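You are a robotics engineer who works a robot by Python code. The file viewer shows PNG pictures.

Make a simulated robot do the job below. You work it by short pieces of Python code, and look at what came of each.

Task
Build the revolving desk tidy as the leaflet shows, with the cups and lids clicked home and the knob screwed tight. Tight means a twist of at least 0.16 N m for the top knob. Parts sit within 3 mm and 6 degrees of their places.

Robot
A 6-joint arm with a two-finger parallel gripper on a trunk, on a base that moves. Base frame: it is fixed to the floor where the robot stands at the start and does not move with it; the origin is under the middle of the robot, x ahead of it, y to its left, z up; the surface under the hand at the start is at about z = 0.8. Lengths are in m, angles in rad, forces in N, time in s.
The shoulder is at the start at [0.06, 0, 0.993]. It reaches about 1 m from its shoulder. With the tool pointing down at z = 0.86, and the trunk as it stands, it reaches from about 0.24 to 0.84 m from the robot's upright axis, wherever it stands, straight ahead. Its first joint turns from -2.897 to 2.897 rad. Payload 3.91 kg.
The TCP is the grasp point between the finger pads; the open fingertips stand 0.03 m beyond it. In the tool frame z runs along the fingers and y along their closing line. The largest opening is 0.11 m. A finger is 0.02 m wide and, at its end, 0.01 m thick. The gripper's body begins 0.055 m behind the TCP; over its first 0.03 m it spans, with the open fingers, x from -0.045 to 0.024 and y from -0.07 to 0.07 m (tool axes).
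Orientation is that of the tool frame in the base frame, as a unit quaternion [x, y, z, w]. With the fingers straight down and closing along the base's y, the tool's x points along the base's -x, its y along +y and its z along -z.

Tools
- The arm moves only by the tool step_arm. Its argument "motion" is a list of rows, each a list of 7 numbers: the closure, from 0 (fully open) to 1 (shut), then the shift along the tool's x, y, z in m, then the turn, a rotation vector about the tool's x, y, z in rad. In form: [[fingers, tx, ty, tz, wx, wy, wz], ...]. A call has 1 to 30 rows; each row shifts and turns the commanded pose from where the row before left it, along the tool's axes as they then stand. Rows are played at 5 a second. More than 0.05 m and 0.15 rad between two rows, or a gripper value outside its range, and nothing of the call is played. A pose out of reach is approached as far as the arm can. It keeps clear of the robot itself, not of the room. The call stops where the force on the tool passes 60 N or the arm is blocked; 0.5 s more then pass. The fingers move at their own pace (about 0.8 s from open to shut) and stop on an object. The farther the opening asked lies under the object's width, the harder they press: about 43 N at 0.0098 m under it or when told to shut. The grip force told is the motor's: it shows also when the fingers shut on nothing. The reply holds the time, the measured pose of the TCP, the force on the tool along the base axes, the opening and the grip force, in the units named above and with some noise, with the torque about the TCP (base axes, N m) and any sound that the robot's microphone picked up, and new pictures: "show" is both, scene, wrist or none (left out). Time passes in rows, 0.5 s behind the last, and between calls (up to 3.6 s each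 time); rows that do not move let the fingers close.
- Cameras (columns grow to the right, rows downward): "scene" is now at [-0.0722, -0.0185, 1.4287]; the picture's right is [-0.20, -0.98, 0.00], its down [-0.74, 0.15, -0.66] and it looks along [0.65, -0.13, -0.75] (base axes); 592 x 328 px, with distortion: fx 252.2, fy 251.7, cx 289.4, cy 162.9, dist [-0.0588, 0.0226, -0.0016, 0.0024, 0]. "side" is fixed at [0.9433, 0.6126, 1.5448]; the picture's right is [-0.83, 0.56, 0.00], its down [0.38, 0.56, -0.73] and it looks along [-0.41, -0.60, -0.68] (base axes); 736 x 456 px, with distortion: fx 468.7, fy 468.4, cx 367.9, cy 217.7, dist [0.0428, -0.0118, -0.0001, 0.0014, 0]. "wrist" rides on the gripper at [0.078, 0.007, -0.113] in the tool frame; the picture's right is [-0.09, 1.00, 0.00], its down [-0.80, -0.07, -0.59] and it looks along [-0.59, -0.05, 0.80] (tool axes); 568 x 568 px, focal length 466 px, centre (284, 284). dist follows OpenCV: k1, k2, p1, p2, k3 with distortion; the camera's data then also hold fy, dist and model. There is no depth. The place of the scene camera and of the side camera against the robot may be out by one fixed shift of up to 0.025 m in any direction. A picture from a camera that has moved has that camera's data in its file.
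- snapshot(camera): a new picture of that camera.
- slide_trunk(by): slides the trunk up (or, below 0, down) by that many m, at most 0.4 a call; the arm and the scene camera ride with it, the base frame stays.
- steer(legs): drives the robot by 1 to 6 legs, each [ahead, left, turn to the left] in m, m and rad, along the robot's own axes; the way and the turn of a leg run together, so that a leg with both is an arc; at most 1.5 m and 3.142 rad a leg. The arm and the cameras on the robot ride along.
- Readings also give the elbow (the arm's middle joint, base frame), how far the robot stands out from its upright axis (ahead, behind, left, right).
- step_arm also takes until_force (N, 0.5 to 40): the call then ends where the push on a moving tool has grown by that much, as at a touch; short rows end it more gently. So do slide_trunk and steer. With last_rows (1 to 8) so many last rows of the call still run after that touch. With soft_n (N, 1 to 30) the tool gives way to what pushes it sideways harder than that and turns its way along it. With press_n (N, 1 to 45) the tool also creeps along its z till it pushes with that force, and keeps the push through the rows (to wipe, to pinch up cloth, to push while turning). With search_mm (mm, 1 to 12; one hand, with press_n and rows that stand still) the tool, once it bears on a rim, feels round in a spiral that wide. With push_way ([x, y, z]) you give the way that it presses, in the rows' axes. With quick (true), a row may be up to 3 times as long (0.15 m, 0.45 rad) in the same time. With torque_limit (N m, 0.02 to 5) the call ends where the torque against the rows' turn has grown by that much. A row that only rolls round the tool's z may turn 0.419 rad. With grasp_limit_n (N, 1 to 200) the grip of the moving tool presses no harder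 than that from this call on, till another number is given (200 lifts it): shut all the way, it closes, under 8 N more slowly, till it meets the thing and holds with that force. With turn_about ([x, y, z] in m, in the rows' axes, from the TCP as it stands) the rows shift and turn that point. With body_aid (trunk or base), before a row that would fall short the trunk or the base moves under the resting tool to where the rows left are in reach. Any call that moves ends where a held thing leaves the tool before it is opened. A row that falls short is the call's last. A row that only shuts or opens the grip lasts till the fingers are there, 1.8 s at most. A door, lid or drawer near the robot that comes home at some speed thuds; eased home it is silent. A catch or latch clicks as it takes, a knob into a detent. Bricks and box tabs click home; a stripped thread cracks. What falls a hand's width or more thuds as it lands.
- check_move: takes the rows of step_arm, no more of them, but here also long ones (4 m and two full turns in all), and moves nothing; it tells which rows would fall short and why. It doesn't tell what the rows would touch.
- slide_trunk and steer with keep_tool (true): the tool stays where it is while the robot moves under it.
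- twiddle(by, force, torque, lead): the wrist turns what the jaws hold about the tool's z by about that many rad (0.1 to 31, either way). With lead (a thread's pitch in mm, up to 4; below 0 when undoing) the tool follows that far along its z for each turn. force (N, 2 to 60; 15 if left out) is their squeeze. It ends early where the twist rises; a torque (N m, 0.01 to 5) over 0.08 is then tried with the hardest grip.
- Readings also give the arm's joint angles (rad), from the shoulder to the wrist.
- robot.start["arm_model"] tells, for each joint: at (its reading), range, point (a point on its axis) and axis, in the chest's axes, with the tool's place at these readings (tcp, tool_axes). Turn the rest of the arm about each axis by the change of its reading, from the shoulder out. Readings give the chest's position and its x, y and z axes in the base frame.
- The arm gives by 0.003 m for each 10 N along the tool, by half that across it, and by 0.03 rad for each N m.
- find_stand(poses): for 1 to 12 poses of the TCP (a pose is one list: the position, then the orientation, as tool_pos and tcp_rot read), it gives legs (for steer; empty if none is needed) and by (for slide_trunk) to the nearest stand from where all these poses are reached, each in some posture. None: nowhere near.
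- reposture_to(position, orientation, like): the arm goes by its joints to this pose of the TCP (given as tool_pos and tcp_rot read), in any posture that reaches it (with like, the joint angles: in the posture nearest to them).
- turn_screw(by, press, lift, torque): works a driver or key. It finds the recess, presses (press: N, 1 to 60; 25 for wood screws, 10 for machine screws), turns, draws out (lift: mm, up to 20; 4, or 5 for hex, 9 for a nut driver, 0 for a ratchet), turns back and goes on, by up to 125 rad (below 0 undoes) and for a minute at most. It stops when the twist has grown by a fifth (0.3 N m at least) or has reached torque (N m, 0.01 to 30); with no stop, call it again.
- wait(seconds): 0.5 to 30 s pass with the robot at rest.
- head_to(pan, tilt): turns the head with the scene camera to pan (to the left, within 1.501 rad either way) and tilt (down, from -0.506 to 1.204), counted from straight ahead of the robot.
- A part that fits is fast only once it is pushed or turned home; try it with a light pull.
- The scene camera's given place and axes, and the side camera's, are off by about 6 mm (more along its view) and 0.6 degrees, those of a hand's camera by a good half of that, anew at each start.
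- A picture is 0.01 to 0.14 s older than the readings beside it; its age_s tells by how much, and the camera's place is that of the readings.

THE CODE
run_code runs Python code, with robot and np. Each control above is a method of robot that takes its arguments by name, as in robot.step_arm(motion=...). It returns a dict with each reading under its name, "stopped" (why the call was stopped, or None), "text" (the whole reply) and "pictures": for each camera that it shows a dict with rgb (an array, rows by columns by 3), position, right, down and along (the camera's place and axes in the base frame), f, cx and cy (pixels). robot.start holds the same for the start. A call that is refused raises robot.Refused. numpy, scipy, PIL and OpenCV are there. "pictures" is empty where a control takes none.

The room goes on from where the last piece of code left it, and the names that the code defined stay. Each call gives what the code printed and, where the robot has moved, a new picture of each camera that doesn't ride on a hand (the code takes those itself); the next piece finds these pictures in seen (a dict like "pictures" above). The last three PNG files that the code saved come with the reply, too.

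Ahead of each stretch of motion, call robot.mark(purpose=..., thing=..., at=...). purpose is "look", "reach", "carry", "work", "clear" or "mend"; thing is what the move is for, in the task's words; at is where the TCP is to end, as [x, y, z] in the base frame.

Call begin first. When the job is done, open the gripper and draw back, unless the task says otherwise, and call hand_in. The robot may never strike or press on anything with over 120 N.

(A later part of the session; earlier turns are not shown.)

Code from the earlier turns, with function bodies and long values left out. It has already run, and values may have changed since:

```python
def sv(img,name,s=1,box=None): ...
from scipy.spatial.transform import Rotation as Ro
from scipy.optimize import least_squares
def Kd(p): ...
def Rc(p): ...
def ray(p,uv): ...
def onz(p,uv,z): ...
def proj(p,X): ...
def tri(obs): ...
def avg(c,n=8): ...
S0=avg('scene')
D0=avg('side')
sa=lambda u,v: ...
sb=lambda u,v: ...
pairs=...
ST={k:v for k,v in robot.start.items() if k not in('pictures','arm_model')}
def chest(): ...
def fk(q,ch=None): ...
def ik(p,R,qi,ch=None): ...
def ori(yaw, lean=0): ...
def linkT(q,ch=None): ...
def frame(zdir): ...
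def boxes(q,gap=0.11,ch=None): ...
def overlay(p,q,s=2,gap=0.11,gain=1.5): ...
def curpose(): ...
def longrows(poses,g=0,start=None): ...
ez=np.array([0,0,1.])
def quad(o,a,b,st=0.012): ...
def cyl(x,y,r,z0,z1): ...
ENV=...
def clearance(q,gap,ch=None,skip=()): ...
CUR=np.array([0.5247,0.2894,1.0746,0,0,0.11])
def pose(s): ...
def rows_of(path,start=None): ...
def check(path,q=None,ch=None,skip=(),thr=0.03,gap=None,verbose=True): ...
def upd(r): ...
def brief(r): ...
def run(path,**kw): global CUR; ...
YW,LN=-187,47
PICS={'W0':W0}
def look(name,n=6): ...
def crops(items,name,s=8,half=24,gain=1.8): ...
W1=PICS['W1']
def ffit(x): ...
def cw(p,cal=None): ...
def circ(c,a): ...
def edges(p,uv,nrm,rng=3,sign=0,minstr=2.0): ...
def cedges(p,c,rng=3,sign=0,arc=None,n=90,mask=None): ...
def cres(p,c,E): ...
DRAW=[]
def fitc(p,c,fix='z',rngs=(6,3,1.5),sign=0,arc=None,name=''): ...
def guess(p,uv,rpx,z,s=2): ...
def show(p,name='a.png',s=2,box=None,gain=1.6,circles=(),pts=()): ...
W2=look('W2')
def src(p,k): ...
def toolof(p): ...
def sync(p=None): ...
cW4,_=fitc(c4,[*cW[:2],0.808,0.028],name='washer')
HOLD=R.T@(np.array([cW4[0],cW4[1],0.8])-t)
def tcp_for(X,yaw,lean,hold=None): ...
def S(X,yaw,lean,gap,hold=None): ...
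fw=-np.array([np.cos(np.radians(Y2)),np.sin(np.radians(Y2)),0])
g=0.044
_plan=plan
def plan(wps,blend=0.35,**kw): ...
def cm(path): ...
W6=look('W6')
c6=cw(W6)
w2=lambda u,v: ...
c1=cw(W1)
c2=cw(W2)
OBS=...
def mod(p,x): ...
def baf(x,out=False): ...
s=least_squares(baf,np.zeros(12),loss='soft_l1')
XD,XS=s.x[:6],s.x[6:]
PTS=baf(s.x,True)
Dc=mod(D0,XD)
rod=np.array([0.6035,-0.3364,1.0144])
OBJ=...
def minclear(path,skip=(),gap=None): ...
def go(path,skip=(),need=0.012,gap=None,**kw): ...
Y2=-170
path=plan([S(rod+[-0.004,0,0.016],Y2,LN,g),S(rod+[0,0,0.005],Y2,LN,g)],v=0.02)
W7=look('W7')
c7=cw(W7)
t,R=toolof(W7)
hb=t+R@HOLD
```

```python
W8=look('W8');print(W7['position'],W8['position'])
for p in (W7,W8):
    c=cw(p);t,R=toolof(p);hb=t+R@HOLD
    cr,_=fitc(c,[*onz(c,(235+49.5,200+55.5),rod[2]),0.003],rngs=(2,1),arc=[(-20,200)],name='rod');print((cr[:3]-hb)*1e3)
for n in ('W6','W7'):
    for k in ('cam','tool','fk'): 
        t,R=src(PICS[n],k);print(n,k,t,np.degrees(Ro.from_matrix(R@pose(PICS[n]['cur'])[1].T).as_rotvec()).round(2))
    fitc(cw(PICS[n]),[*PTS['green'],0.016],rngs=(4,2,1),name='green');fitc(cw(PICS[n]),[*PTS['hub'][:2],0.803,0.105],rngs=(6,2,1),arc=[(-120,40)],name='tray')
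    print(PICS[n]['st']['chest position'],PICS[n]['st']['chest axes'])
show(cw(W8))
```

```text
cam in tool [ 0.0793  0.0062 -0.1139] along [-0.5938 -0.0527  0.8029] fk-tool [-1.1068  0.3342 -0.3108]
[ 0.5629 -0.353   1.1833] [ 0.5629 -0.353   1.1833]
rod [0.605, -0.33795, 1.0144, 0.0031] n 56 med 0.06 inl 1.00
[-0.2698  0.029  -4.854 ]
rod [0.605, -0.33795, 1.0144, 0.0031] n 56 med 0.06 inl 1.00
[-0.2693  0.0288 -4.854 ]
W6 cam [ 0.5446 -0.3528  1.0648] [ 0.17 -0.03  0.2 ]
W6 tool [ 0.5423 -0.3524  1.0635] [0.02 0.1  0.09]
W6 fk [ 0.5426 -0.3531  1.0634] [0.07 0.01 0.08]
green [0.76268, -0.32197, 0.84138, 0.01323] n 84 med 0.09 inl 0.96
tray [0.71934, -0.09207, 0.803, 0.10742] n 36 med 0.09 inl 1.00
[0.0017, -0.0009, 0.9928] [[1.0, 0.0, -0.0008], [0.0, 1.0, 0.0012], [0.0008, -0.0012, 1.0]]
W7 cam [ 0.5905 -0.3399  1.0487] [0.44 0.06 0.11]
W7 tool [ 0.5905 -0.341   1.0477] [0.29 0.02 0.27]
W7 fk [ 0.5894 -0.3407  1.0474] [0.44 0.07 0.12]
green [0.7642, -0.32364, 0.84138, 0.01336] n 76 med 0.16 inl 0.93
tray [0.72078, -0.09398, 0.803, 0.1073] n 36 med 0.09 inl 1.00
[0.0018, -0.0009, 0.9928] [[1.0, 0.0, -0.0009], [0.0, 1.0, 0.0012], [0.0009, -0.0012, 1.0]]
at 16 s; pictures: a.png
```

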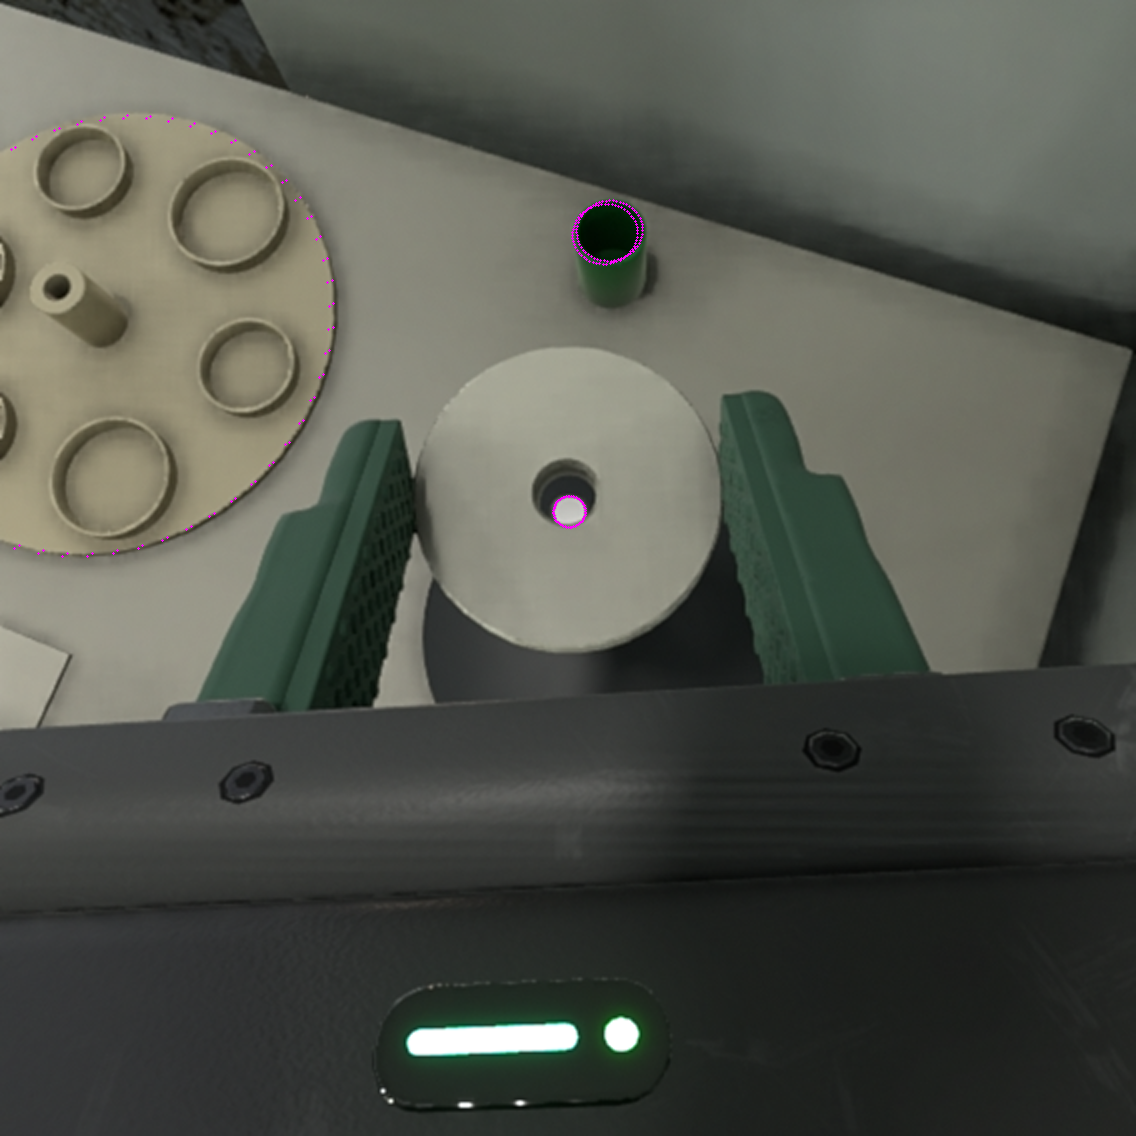

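```python
def toolof(p):
    t=0.45*src(p,'tool')[0]+0.3*src(p,'cam')[0]+0.25*src(p,'fk')[0]
    return t,Ro.from_matrix([src(p,k)[1] for k in('cam','tool','fk')]).mean().as_matrix()
def sync(p=None):
    CUR[:3]=ST['tool_pos'] if p is None else toolof(p)[0]
def down(dz,step,gap=None,dxy=(0,0)):
    n=int(np.ceil(abs(dz)/step));path=np.tile(CUR,(n,1));path[:,2]-=np.arange(1,n+1)*dz/n;path[:,:2]+=dxy
    if gap is not None: path[:,5]=gap
    return path
def touch(dz,step,f,**kw):
    r=run(down(dz,step,dxy=kw.pop('dxy',(0,0))),until_force=f,**kw)
    if r['stopped']: CUR[2]=r['tool_pos'][2]
    return r
sync(W8)
r=touch(0.03,0.004,4)
assert not r['stopped']
zb=lambda:(CUR[:3]+pose(CUR)[1]@HOLD)[2]
e=CUR.copy();e[2]-=zb()-0.826
r=run(plan([e],v=0.02),soft_n=2)
assert not r['stopped']
r=touch(0.02,0.002,3)
print(zb())
W9=look('W9');show(cw(W9))
```

```text
t 17.6 pos [ 0.59   -0.3395  1.0287] err(mm) [-0.2  1.1 10.8] rot(deg) [0.43 0.19 0.2 ] F [-1.6, 2.4, 0.4] M [0.08, 0.01, 0.05] gap 0.0552 gf 26.8 stop stopped in row 7: the force on the tool changed by as much as was asked; the commanded pose now lies on the row's line, as far along as the tool got ["joints allow a turn about the tool's z of: [1.047, -4.712]", "stopped in row 7: the force on the tool changed by as much as was asked; the commanded pose now lies on the row's line, as far along as the tool got"]
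Traceback (most recent call last):
  File "code20", line 17, in <module>
    assert not r['stopped']
           ^^^^^^^^^^^^^^^^
AssertionError
at 18 s; pictures: scene, side
```

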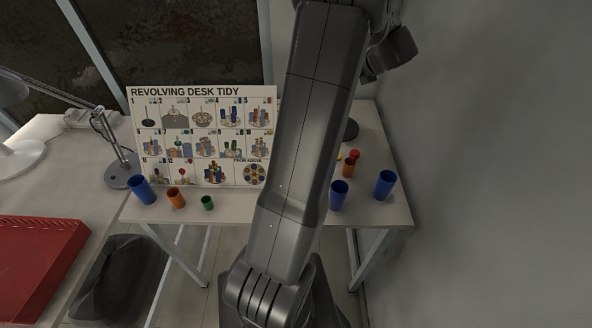

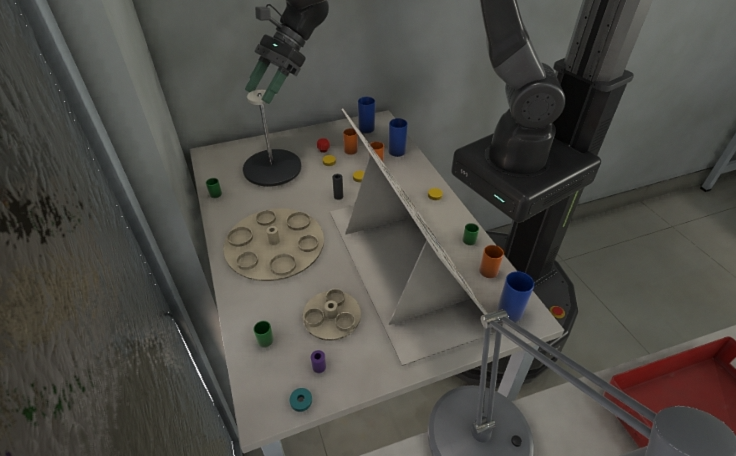

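```python
W9=look('W9');c=cw(W9);t,R=toolof(W9);hb=t+R@HOLD;print(hb,[src(W9,k)[0] for k in('cam','tool','fk')])
cr,_=fitc(c,[hb[0],hb[1],rod[2],0.003],rngs=(4,2,1),name='rod');print((cr[:3]-hb)*1e3)
fitc(c,[*PTS['green'],0.0133],rngs=(3,2,1),name='green')
show(c,s=6,box=(195,160,375,340),pts=[hb])
```

```text
cam in tool [ 0.0798  0.0092 -0.1149] along [-0.5914 -0.0505  0.8048] fk-tool [ 0.3588 -1.8263  1.379 ]
[ 0.605  -0.3375  1.0012] [array([ 0.5906, -0.3416,  1.0308]), array([ 0.59  , -0.3395,  1.0287]), array([ 0.5904, -0.3413,  1.0301])]
rod [0.60464, -0.33663, 1.0144, 0.0031] n 83 med 0.13 inl 0.90
[-0.3834  0.8965 13.171 ]
green [0.7642, -0.32266, 0.84138, 0.0134] n 78 med 0.18 inl 0.97
at 18 s; pictures: a.png
```

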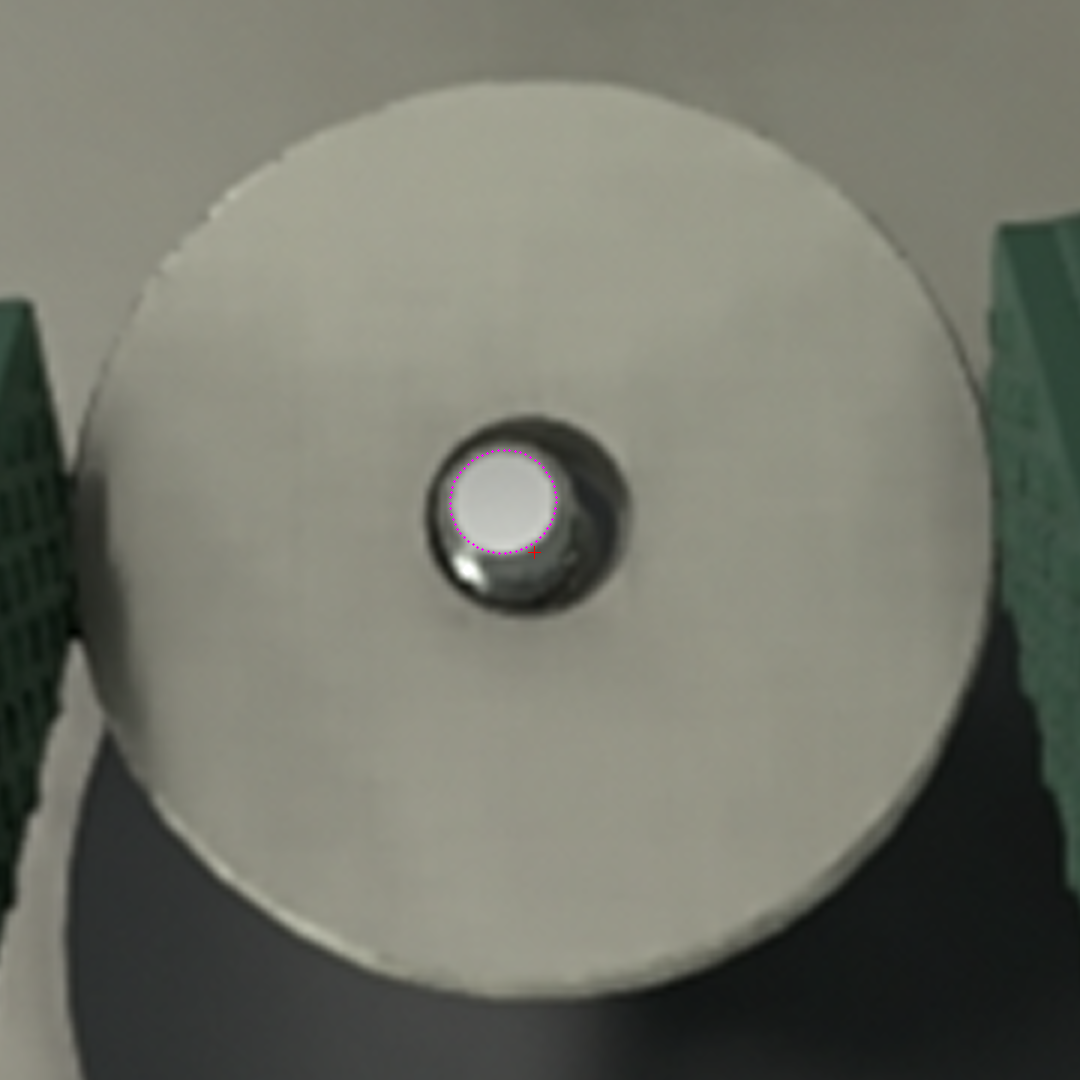

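```python
sync(W9)
p1=down(0.016,0.004,dxy=(-0.0006,0.0011));p1[:,2]+=0.003
r=run(p1,until_force=6,soft_n=2)
assert not r['stopped']
e=CUR.copy();e[2]-=zb()-0.826
r=run(plan([e],v=0.018),soft_n=2)
assert not r['stopped']
r=touch(0.02,0.002,4)
print(zb())
W9=look('W10');show(cw(W9))
```

```text
t 18.9 pos [ 0.5908 -0.3398  1.0188] err(mm) [ 1.1 -0.3  2.1] rot(deg) [0.28 0.17 0.26] F [0.1, 3.0, 0.2] M [0.04, -0.01, 0.03] gap 0.0552 gf 27.2 stop None ["joints allow a turn about the tool's z of: [1.047, -4.712]"]
Traceback (most recent call last):
  File "code22", line 6, in <module>
    e=CUR.copy();e[2]-=zb()-0.826
                       ^^
NameError: name 'zb' is not defined
at 19 s; pictures: scene, side
```

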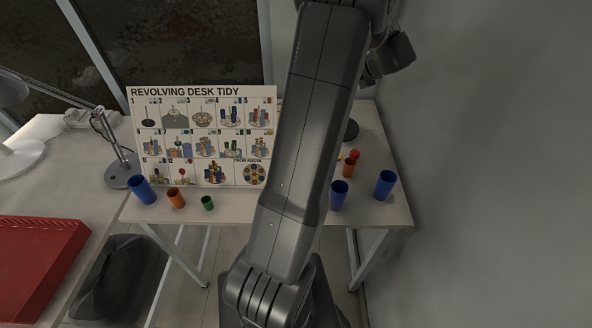

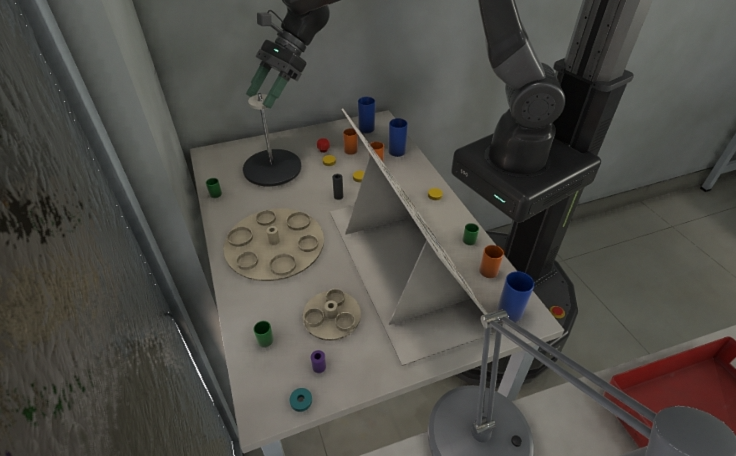

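```python
zb=lambda:(CUR[:3]+pose(CUR)[1]@HOLD)[2]
W10=look('W10');c=cw(W10);t,R=toolof(W10);hb=t+R@HOLD;print(hb,[src(W10,k)[0] for k in('cam','tool','fk')])
cr,_=fitc(c,[hb[0],hb[1],rod[2],0.003],rngs=(4,2,1),name='rod');print((cr[:3]-hb)*1e3)
fitc(c,[*PTS['green'],0.0133],rngs=(3,2,1),name='green')
show(c,s=6,box=(195,160,375,340),pts=[hb])
for n in ('W6','W7'):
    c=cw(PICS[n]);fitc(c,[*PTS['green'],0.0133],rngs=(3,2,1),name='green')
    fitc(c,[*onz(c,w2(580,314) if n=='W6' else (284.5,255.5),rod[2]),0.003],rngs=(1.5,1),arc=[(-20,200)],name='rod')
DRAW.clear()
```

```text
cam in tool [ 0.0785  0.0076 -0.115 ] along [-0.5904 -0.054   0.8053] fk-tool [-1.0165 -1.1816  0.0696]
[ 0.6052 -0.3371  0.9907] [array([ 0.5903, -0.34  ,  1.02  ]), array([ 0.5908, -0.3398,  1.0188]), array([ 0.5898, -0.341 ,  1.0189])]
rod [0.60557, -0.3365, 1.0144, 0.00308] n 90 med 0.06 inl 1.00
[ 0.4081  0.6361 23.6504]
green [0.76529, -0.32258, 0.84138, 0.01333] n 69 med 0.14 inl 0.97
green [0.76368, -0.32223, 0.84138, 0.01325] n 84 med 0.09 inl 0.96
rod [0.60496, -0.33637, 1.0144, 0.00303] n 42 med 0.23 inl 0.90
green [0.76404, -0.32318, 0.84138, 0.01336] n 74 med 0.15 inl 0.95
rod [0.60478, -0.33752, 1.0144, 0.0031] n 56 med 0.06 inl 1.00
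at 19 s; pictures: a.png
```

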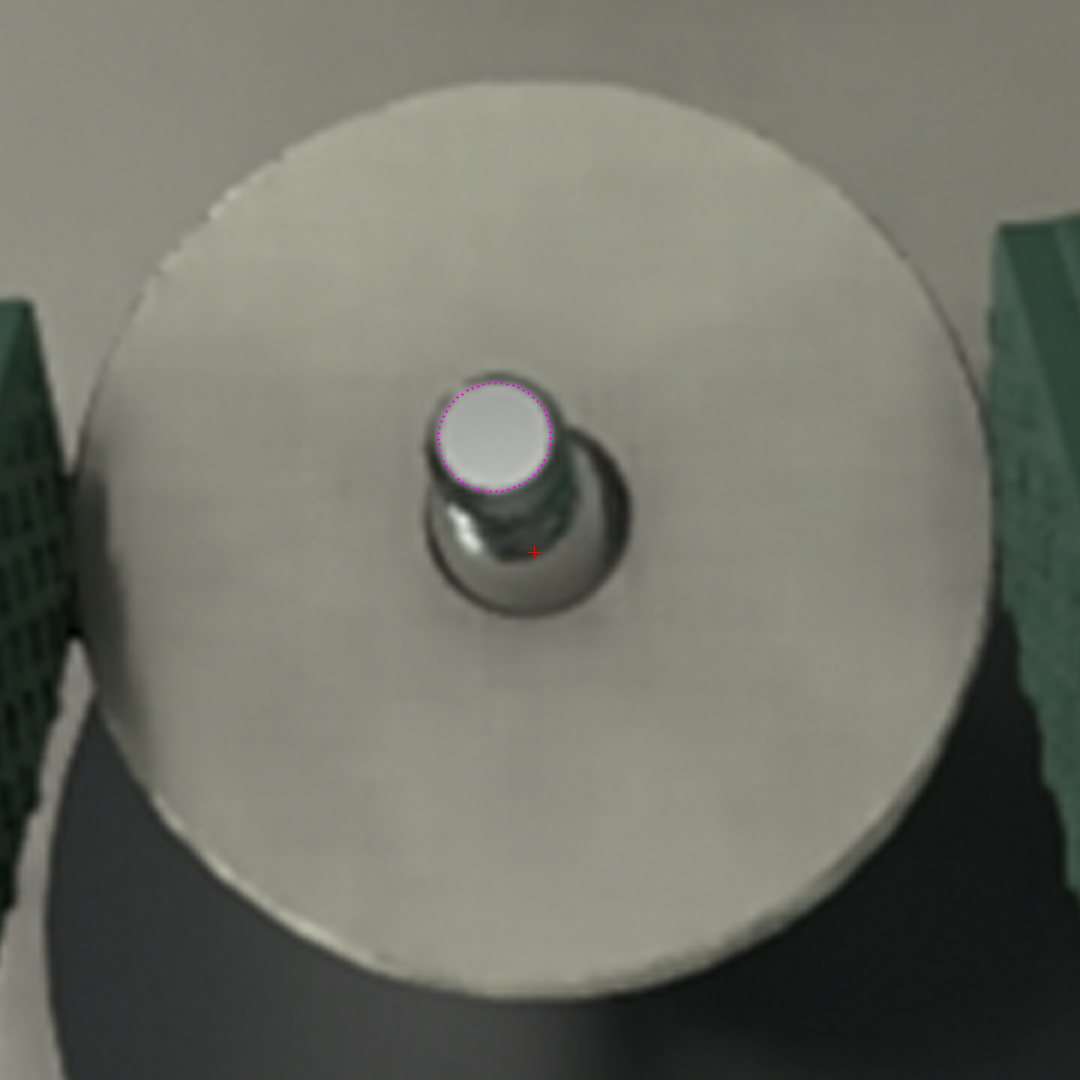

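```python
rod=np.array([0.605,-0.3367,1.0144])
sync(W10)
e0=CUR+[0.0002,0.0008,-0.005,0,0,0]
e=e0.copy();e[2]=CUR[2]-(zb()-0.826)
r=run(plan([e0,e],v=0.018,blend=0.01),soft_n=3)
assert not r['stopped']
r=touch(0.02,0.002,4)
print(zb())
W11=look('W11');show(cw(W11));t,R=toolof(W11);print(t+R@HOLD)
```

```text
t 21.4 pos [ 0.5881 -0.338   0.8524] err(mm) [-2.5  1.4 -2.1] rot(deg) [0.19 0.01 0.22] F [0.6, -0.3, -1.2] M [-0.01, -0.02, -0.01] gap 0.0552 gf 27.7 stop None ["joints allow a turn about the tool's z of: [1.571, -4.363]"]
t 23.0 pos [ 0.5884 -0.3397  0.8474] err(mm) [-2.2 -0.3 12.9] rot(deg) [ 0.15 -0.09  0.32] F [0.2, -1.0, 0.7] M [-0.07, -0.02, -0.02] gap 0.0552 gf 26.8 stop stopped in row 5: the force on the tool changed by as much as was asked; the commanded pose now lies on the row's line, as far along as the tool got ["joints allow a turn about the tool's z of: [1.571, -4.363]", "stopped in row 5: the force on the tool changed by as much as was asked; the commanded pose now lies on the row's line, as far along as the tool got"]
0.8189478732720173
cam in tool [ 0.0794  0.007  -0.1122] along [-0.5924 -0.0497  0.8042] fk-tool [ 1.7674  0.4673 -0.9609]
[ 0.6042 -0.3366  0.8187]
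at 23 s; pictures: scene, side, a.png
```

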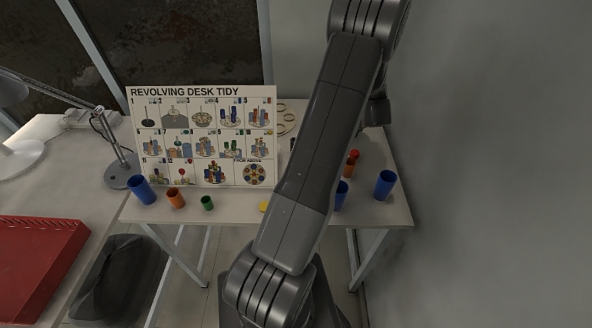

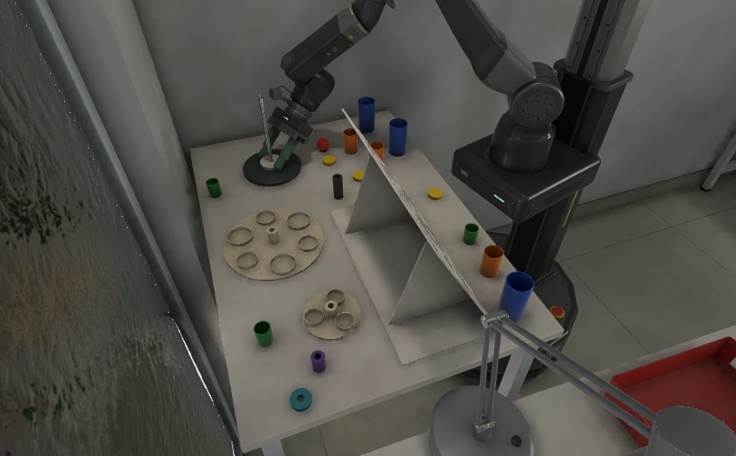

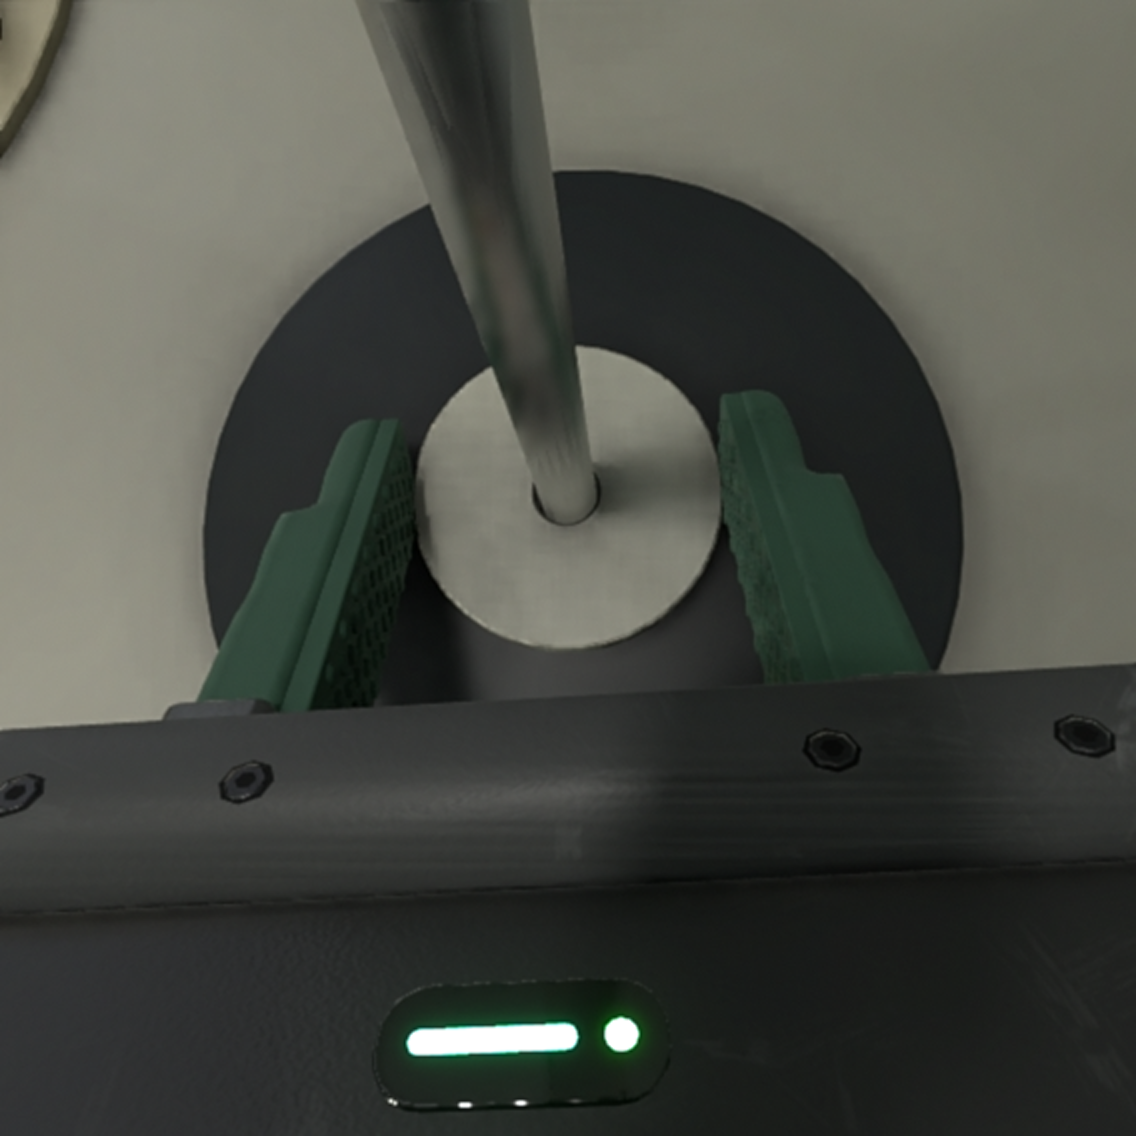

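```python
c=cw(W11)
for z in (0.812,0.818): fitc(c,[rod[0],rod[1],z,0.074],arc=[(-15,200)],rngs=(8,3,1),name='base')
DRAW.clear()
ENV['rod']=cyl(rod[0],rod[1],0.005,0.81,1.0144);ENV['base']=cyl(rod[0],rod[1],0.073,0.8,0.818)
hub=np.array([0.7200,-0.0933,0.826]);HH=np.array([0,0,0.018])
for dz in (0,0.13):
  ch=(np.array([0,0,0.993+dz]),np.eye(3))
  for yw in (-100,-115,-130,-140):
    print(dz,yw);check([S(hub+[0,0,z],yw,LN,0.045,HH) for z in (0.24,0.12,0)],ch=ch,thr=0.06)
```

```text
base [0.60402, -0.33725, 0.812, 0.07428] n 49 med 0.08 inl 1.00
base [0.60259, -0.33778, 0.818, 0.07176] n 49 med 0.08 inl 1.00
0 -100
rows 3 ikerr 0.0000 limit margin [2.55 0.87 0.54 2.04 0.29 1.48] maxdq [0.   0.16 0.14 0.01 0.17 0.18] min|q5| 1.42
 qend [0.32 1.19 0.   0.76 0.82 1.42 1.2 ]  near: [(('elbow', 'leaf'), (0.014, 2)), (('fore1', 'leaf'), (0.022, 2)), (('wrist', 'rod'), (0.052, 2)), (('upper', 'leaf'), (0.056, 2))]
0 -115
rows 3 ikerr 0.0000 limit margin [2.54 0.95 0.74 1.96 0.54 1.36] maxdq [0.   0.17 0.13 0.05 0.16 0.19] min|q5| 1.18
 qend [0.32 1.11 0.   0.93 0.9  1.18 1.29]  near: [(('fore1', 'leaf'), (0.028, 2)), (('wrist', 'rod'), (0.044, 2)), (('elbow', 'leaf'), (0.052, 2))]
0 -130
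rows 3 ikerr 0.0000 limit margin [2.55 1.02 0.91 1.87 0.79 1.22] maxdq [0.01 0.18 0.12 0.11 0.16 0.21] min|q5| 0.94
 qend [0.31 1.04 0.   1.09 1.   0.94 1.37]  near: [(('fore1', 'leaf'), (0.023, 2)), (('fore2', 'leaf'), (0.04, 2)), (('wrist', 'rod'), (0.049, 2))]
0 -140
rows 3 ikerr 0.0000 limit margin [2.57 1.06 1.01 1.8  0.97 1.1 ] maxdq [0.02 0.19 0.11 0.16 0.16 0.25] min|q5| 0.78
 qend [0.3  1.   0.   1.18 1.06 0.78 1.42]  near: [(('fore1', 'leaf'), (0.012, 2)), (('fore2', 'leaf'), (0.024, 2))]
0.13 -100
rows 3 ikerr 0.0000 limit margin [2.55 0.65 0.65 2.02 0.47 1.67] maxdq [0.   0.2  0.07 0.02 0.13 0.14] min|q5| 1.32
 qend [0.32 1.41 0.   0.68 0.84 1.32 1.09]  near: [(('elbow', 'leaf'), (0.04, 2)), (('fore1', 'leaf'), (0.045, 2)), (('fore2', 'wallB'), (0.05, 2)), (('wrist', 'rod'), (0.055, 2))]
0.13 -115
rows 3 ikerr 0.0000 limit margin [2.54 0.72 0.83 1.9  0.72 1.57] maxdq [0.   0.21 0.07 0.05 0.12 0.16] min|q5| 1.09
 qend [0.33 1.33 0.   0.86 0.96 1.09 1.14]  near: [(('wrist', 'rod'), (0.042, 2)), (('fore1', 'leaf'), (0.048, 2))]
0.13 -130
rows 3 ikerr 0.0000 limit margin [2.54 0.78 0.98 1.75 0.97 1.45] maxdq [0.01 0.22 0.07 0.11 0.11 0.21] min|q5| 0.86
 qend [0.32 1.28 0.   1.01 1.11 0.86 1.17]  near: [(('fore1', 'leaf'), (0.039, 2)), (('wrist', 'rod'), (0.055, 2))]
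0.13 -140
rows 3 ikerr 0.0000 limit margin [2.55 0.82 1.07 1.63 1.14 1.35] maxdq [0.02 0.23 0.07 0.16 0.1  0.25] min|q5| 0.72
 qend [0.31 1.24 0.   1.1  1.23 0.72 1.18]  near: [(('fore1', 'leaf'), (0.027, 2)), (('fore2', 'leaf'), (0.057, 2))]
at 23 s; pictures: none, as the robot has not moved
```

```python
sync(W11)
R=pose(CUR)[1]
s1=CUR.copy();s1[5]=0.068;s1[2]+=0.001
s2=s1.copy();s2[:3]+=-R[:,2]*0.06
robot.mark(purpose='clear',thing='white washer',at=[float(x) for x in s2[:3]])
r=run(np.r_[[s1],[s1],plan([s2],start=s1,v=0.03)])
YT=-120
gpT=S(hub,YT,LN,0.045,HH)
robot.mark(purpose='reach',thing='big tray',at=[float(x) for x in gpT[:3]])
r=robot.slide_trunk(by=0.12);upd(r);CUR[2]+=0.12;brief(r);print(r['trunk travel left (down, up)'],r['chest position'])
path=plan([(0.565,-0.27,1.07,-155,LN,0.05),(0.66,-0.185,1.075,-132,LN,0.045),S(hub+[0,0,0.07],YT,LN,0.045,HH)],blend=0.45)
check(path,thr=0.05)
```

```text
t 25.0 pos [ 0.545  -0.346   0.8903] err(mm) [-1.2  1.1  1.2] rot(deg) [0.13 0.01 0.07] F [0.2, 0.4, 0.9] M [-0.01, 0.04, 0.01] gap 0.068 gf 0.0 stop None ["joints allow a turn about the tool's z of: [1.571, -4.363]"]
t 27.1 pos [ 0.545  -0.3464  1.009 ] err(mm) [-1.2  0.7 -0.1] rot(deg) [0.13 0.01 0.07] F [1.0, 0.4, 0.4] M [0.01, 0.02, 0.0] gap 0.068 gf 0.1 stop None []
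[-0.528, 0.012] [0.0018, -0.0006, 1.1125]
rows 11 ikerr 0.0000 limit margin [2.11 0.9  0.94 1.78 0.92 1.55] maxdq [0.07 0.08 0.09 0.05 0.08 0.05] min|q5| 0.75
 qend [0.32 1.16 0.   0.98 0.96 1.06 1.24]  near: [(('f1', 'rod'), (0.012, 1)), (('wrist', 'rod'), (0.045, 10)), (('f2', 'rod'), (0.048, 0))]
at 27 s; pictures: scene, side
```

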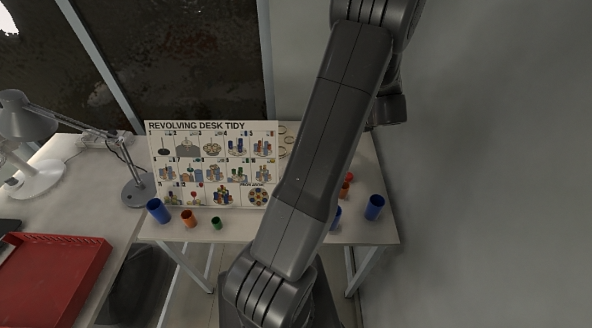

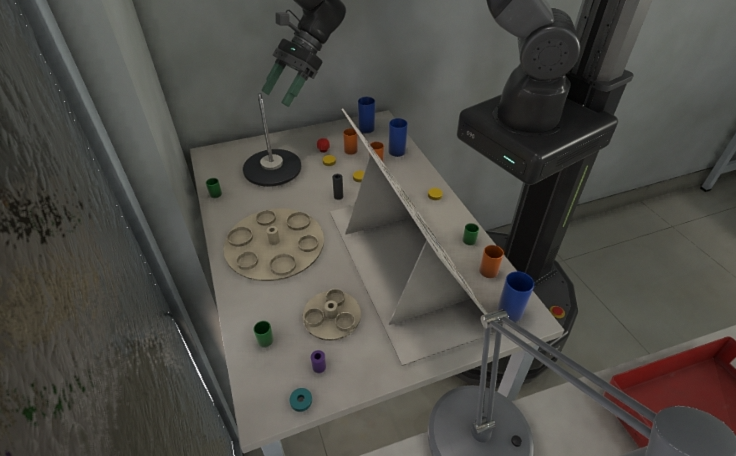

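```python
path=plan([(0.545,-0.275,1.075,-157,LN,0.05),(0.66,-0.18,1.04,-130,LN,0.045),S(hub+[0,0,0.085],YT,LN,0.045,HH),S(hub+[0,0,0.022],YT,LN,0.045,HH)],blend=0.45)
r=go(path,need=0.02)
T1=look('T1');c=cw(T1)
ch_,_=fitc(c,[0.72,-0.0933,0.840,0.0058],rngs=(5,2,1),name='hubhole')
ch2,_=fitc(c,[*ch_[:2],0.840,0.0115],rngs=(3,2,1),name='hubouter')
ct,_=fitc(c,[*ch_[:2],0.804,0.107],rngs=(4,2,1),arc=[(-10,190)],name='tray')
show(c)
```

```text
rows 12 ikerr 0.0000 limit margin [2.1  0.81 0.92 1.78 0.93 1.57] maxdq [0.07 0.08 0.09 0.04 0.07 0.04] min|q5| 0.75
 qend [0.33 1.25 0.   0.95 0.99 1.03 1.19]  near: [(('f1', 'rod'), (0.022, 1))]
every row is in reach
t 30.0 pos [ 0.7145 -0.1055  0.8596] err(mm) [ 1.1 -0.8 -0.7] rot(deg) [-0.1   0.14 -0.07] F [0.1, -0.8, 0.7] M [0.0, -0.04, -0.01] gap 0.0458 gf 0.0 stop None ["joints allow a turn about the tool's z of: [1.745, -4.189]"]
cam in tool [ 0.0801  0.0061 -0.114 ] along [-0.5899 -0.0538  0.8057] fk-tool [-2.4254  0.9127 -1.1039]
hubhole [0.7194, -0.0934, 0.84, 0.00612] n 81 med 0.09 inl 0.96
hubouter [0.71936, -0.09355, 0.84, 0.01141] n 80 med 0.10 inl 0.97
tray [0.71974, -0.09298, 0.804, 0.10747] n 46 med 0.23 inl 0.96
at 30 s; pictures: scene, side, a.png
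```

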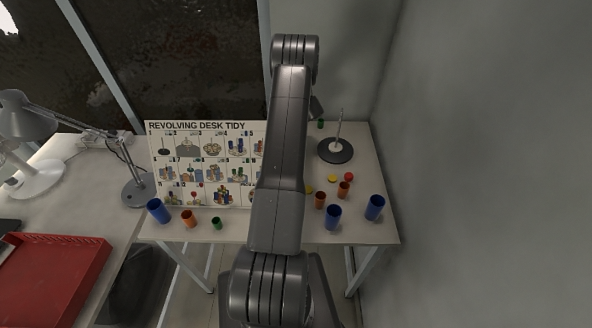

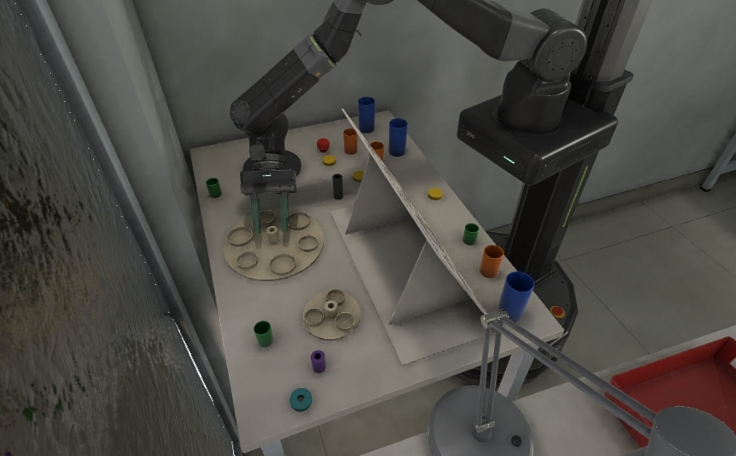

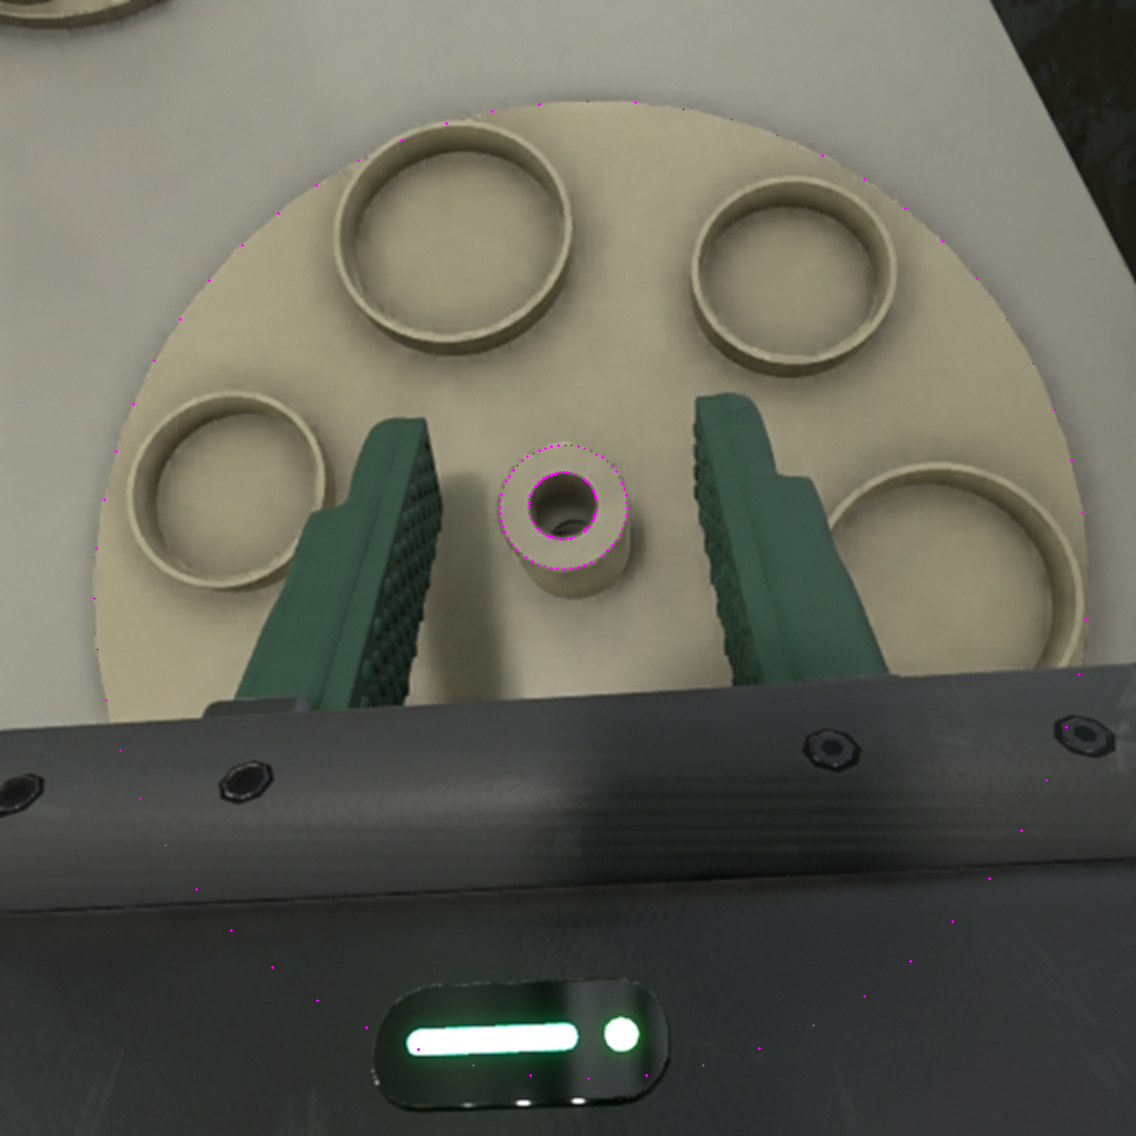

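```python
c=cw(T1)
RINGS=[]
for nm,uv,rp in [('big',(453,231),119),('small',(794,271),102),('small',(228,490),100)]:
    a,_=fitc(c,guess(c,uv,rp,0.8135),rngs=(2,1,1),sign=-1,name=nm+' outer')
    b,_=fitc(c,[*a[:3],a[3]-0.002],rngs=(2,1,1),sign=1,name=nm+' inner')
    d,_=fitc(c,[*b[:2],0.804,b[3]],fix='zr',rngs=(4,2,1),sign=-1,arc=[(40,140)],name=nm+' floor')
    print('  rel',np.hypot(*(b[:2]-ch_[:2])),np.degrees(np.arctan2(*(b[:2]-ch_[:2])[::-1])))
show(c,'b.png',s=3,box=(50,40,480,320))
sync(T1)
hub=np.array([0.7195,-0.0933,0.8265])
e=S(hub,YT,LN,0.04,HH);e2=e.copy();e2[5]=0.01
r=run(np.r_[plan([e],v=0.015),[e2],[e2]],grasp_limit_n=45)
T2=look('T2');c=cw(T2)
ch_,_=fitc(c,[0.7195,-0.0933,0.840,0.0061],rngs=(5,2,1),name='hubhole')
ct,_=fitc(c,[*ch_[:2],0.804,0.1075],rngs=(4,2,1),arc=[(-10,190)],name='tray')
t,R=toolof(T2);HOLD=R.T@(np.array([*ch_[:2],0.8])-t);UP=R.T@ez;print(HOLD,UP)
show(c)
```

```text
big outer [0.73584, -0.01975, 0.8135, 0.02677] n 90 med 0.08 inl 0.99
big inner [0.73585, -0.01967, 0.8135, 0.02531] n 84 med 0.08 inl 0.95
big floor [0.73562, -0.01973, 0.804, 0.02531] n 24 med 0.18 inl 0.96
  rel 0.07554600729849137 77.41759856418902
small outer [0.79151, -0.07085, 0.8135, 0.02182] n 90 med 0.08 inl 1.00
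small inner [0.79155, -0.07081, 0.8135, 0.02038] n 78 med 0.06 inl 0.97
small floor [0.79162, -0.07128, 0.804, 0.02038] n 24 med 0.14 inl 0.96
  rel 0.07560911678850998 17.381094137355838
small outer [0.66379, -0.04243, 0.8135, 0.02176] n 85 med 0.10 inl 1.00
small inner [0.66378, -0.04243, 0.8135, 0.02037] n 75 med 0.08 inl 0.97
small floor [0.66313, -0.04269, 0.804, 0.02037] n 20 med 0.15 inl 0.95
  rel 0.07544284694267342 137.49800752282698
t 31.9 pos [ 0.7135 -0.1035  0.8391] err(mm) [0.6 1.2 0.3] rot(deg) [ 0.08 -0.05  0.06] F [-1.2, -0.1, 0.8] M [-0.05, -0.14, 0.0] gap 0.0222 gf 43.5 stop None ['mean force: [0.23, 0.1, -0.42]', "joints allow a turn about the tool's z of: [1.745, -4.014]"]
cam in tool [ 0.0786  0.0058 -0.1137] along [-0.5931 -0.052   0.8034] fk-tool [-2.2871 -0.7365 -2.3628]
hubhole [0.71917, -0.09187, 0.84, 0.00621] n 74 med 0.06 inl 1.00
tray [0.71946, -0.09148, 0.804, 0.10843] n 41 med 0.28 inl 0.95
[-0.0192 -0.0001  0.0361] [ 0.7329 -0.0005 -0.6804]
at 32 s; pictures: scene, side, b.png, a.png
```

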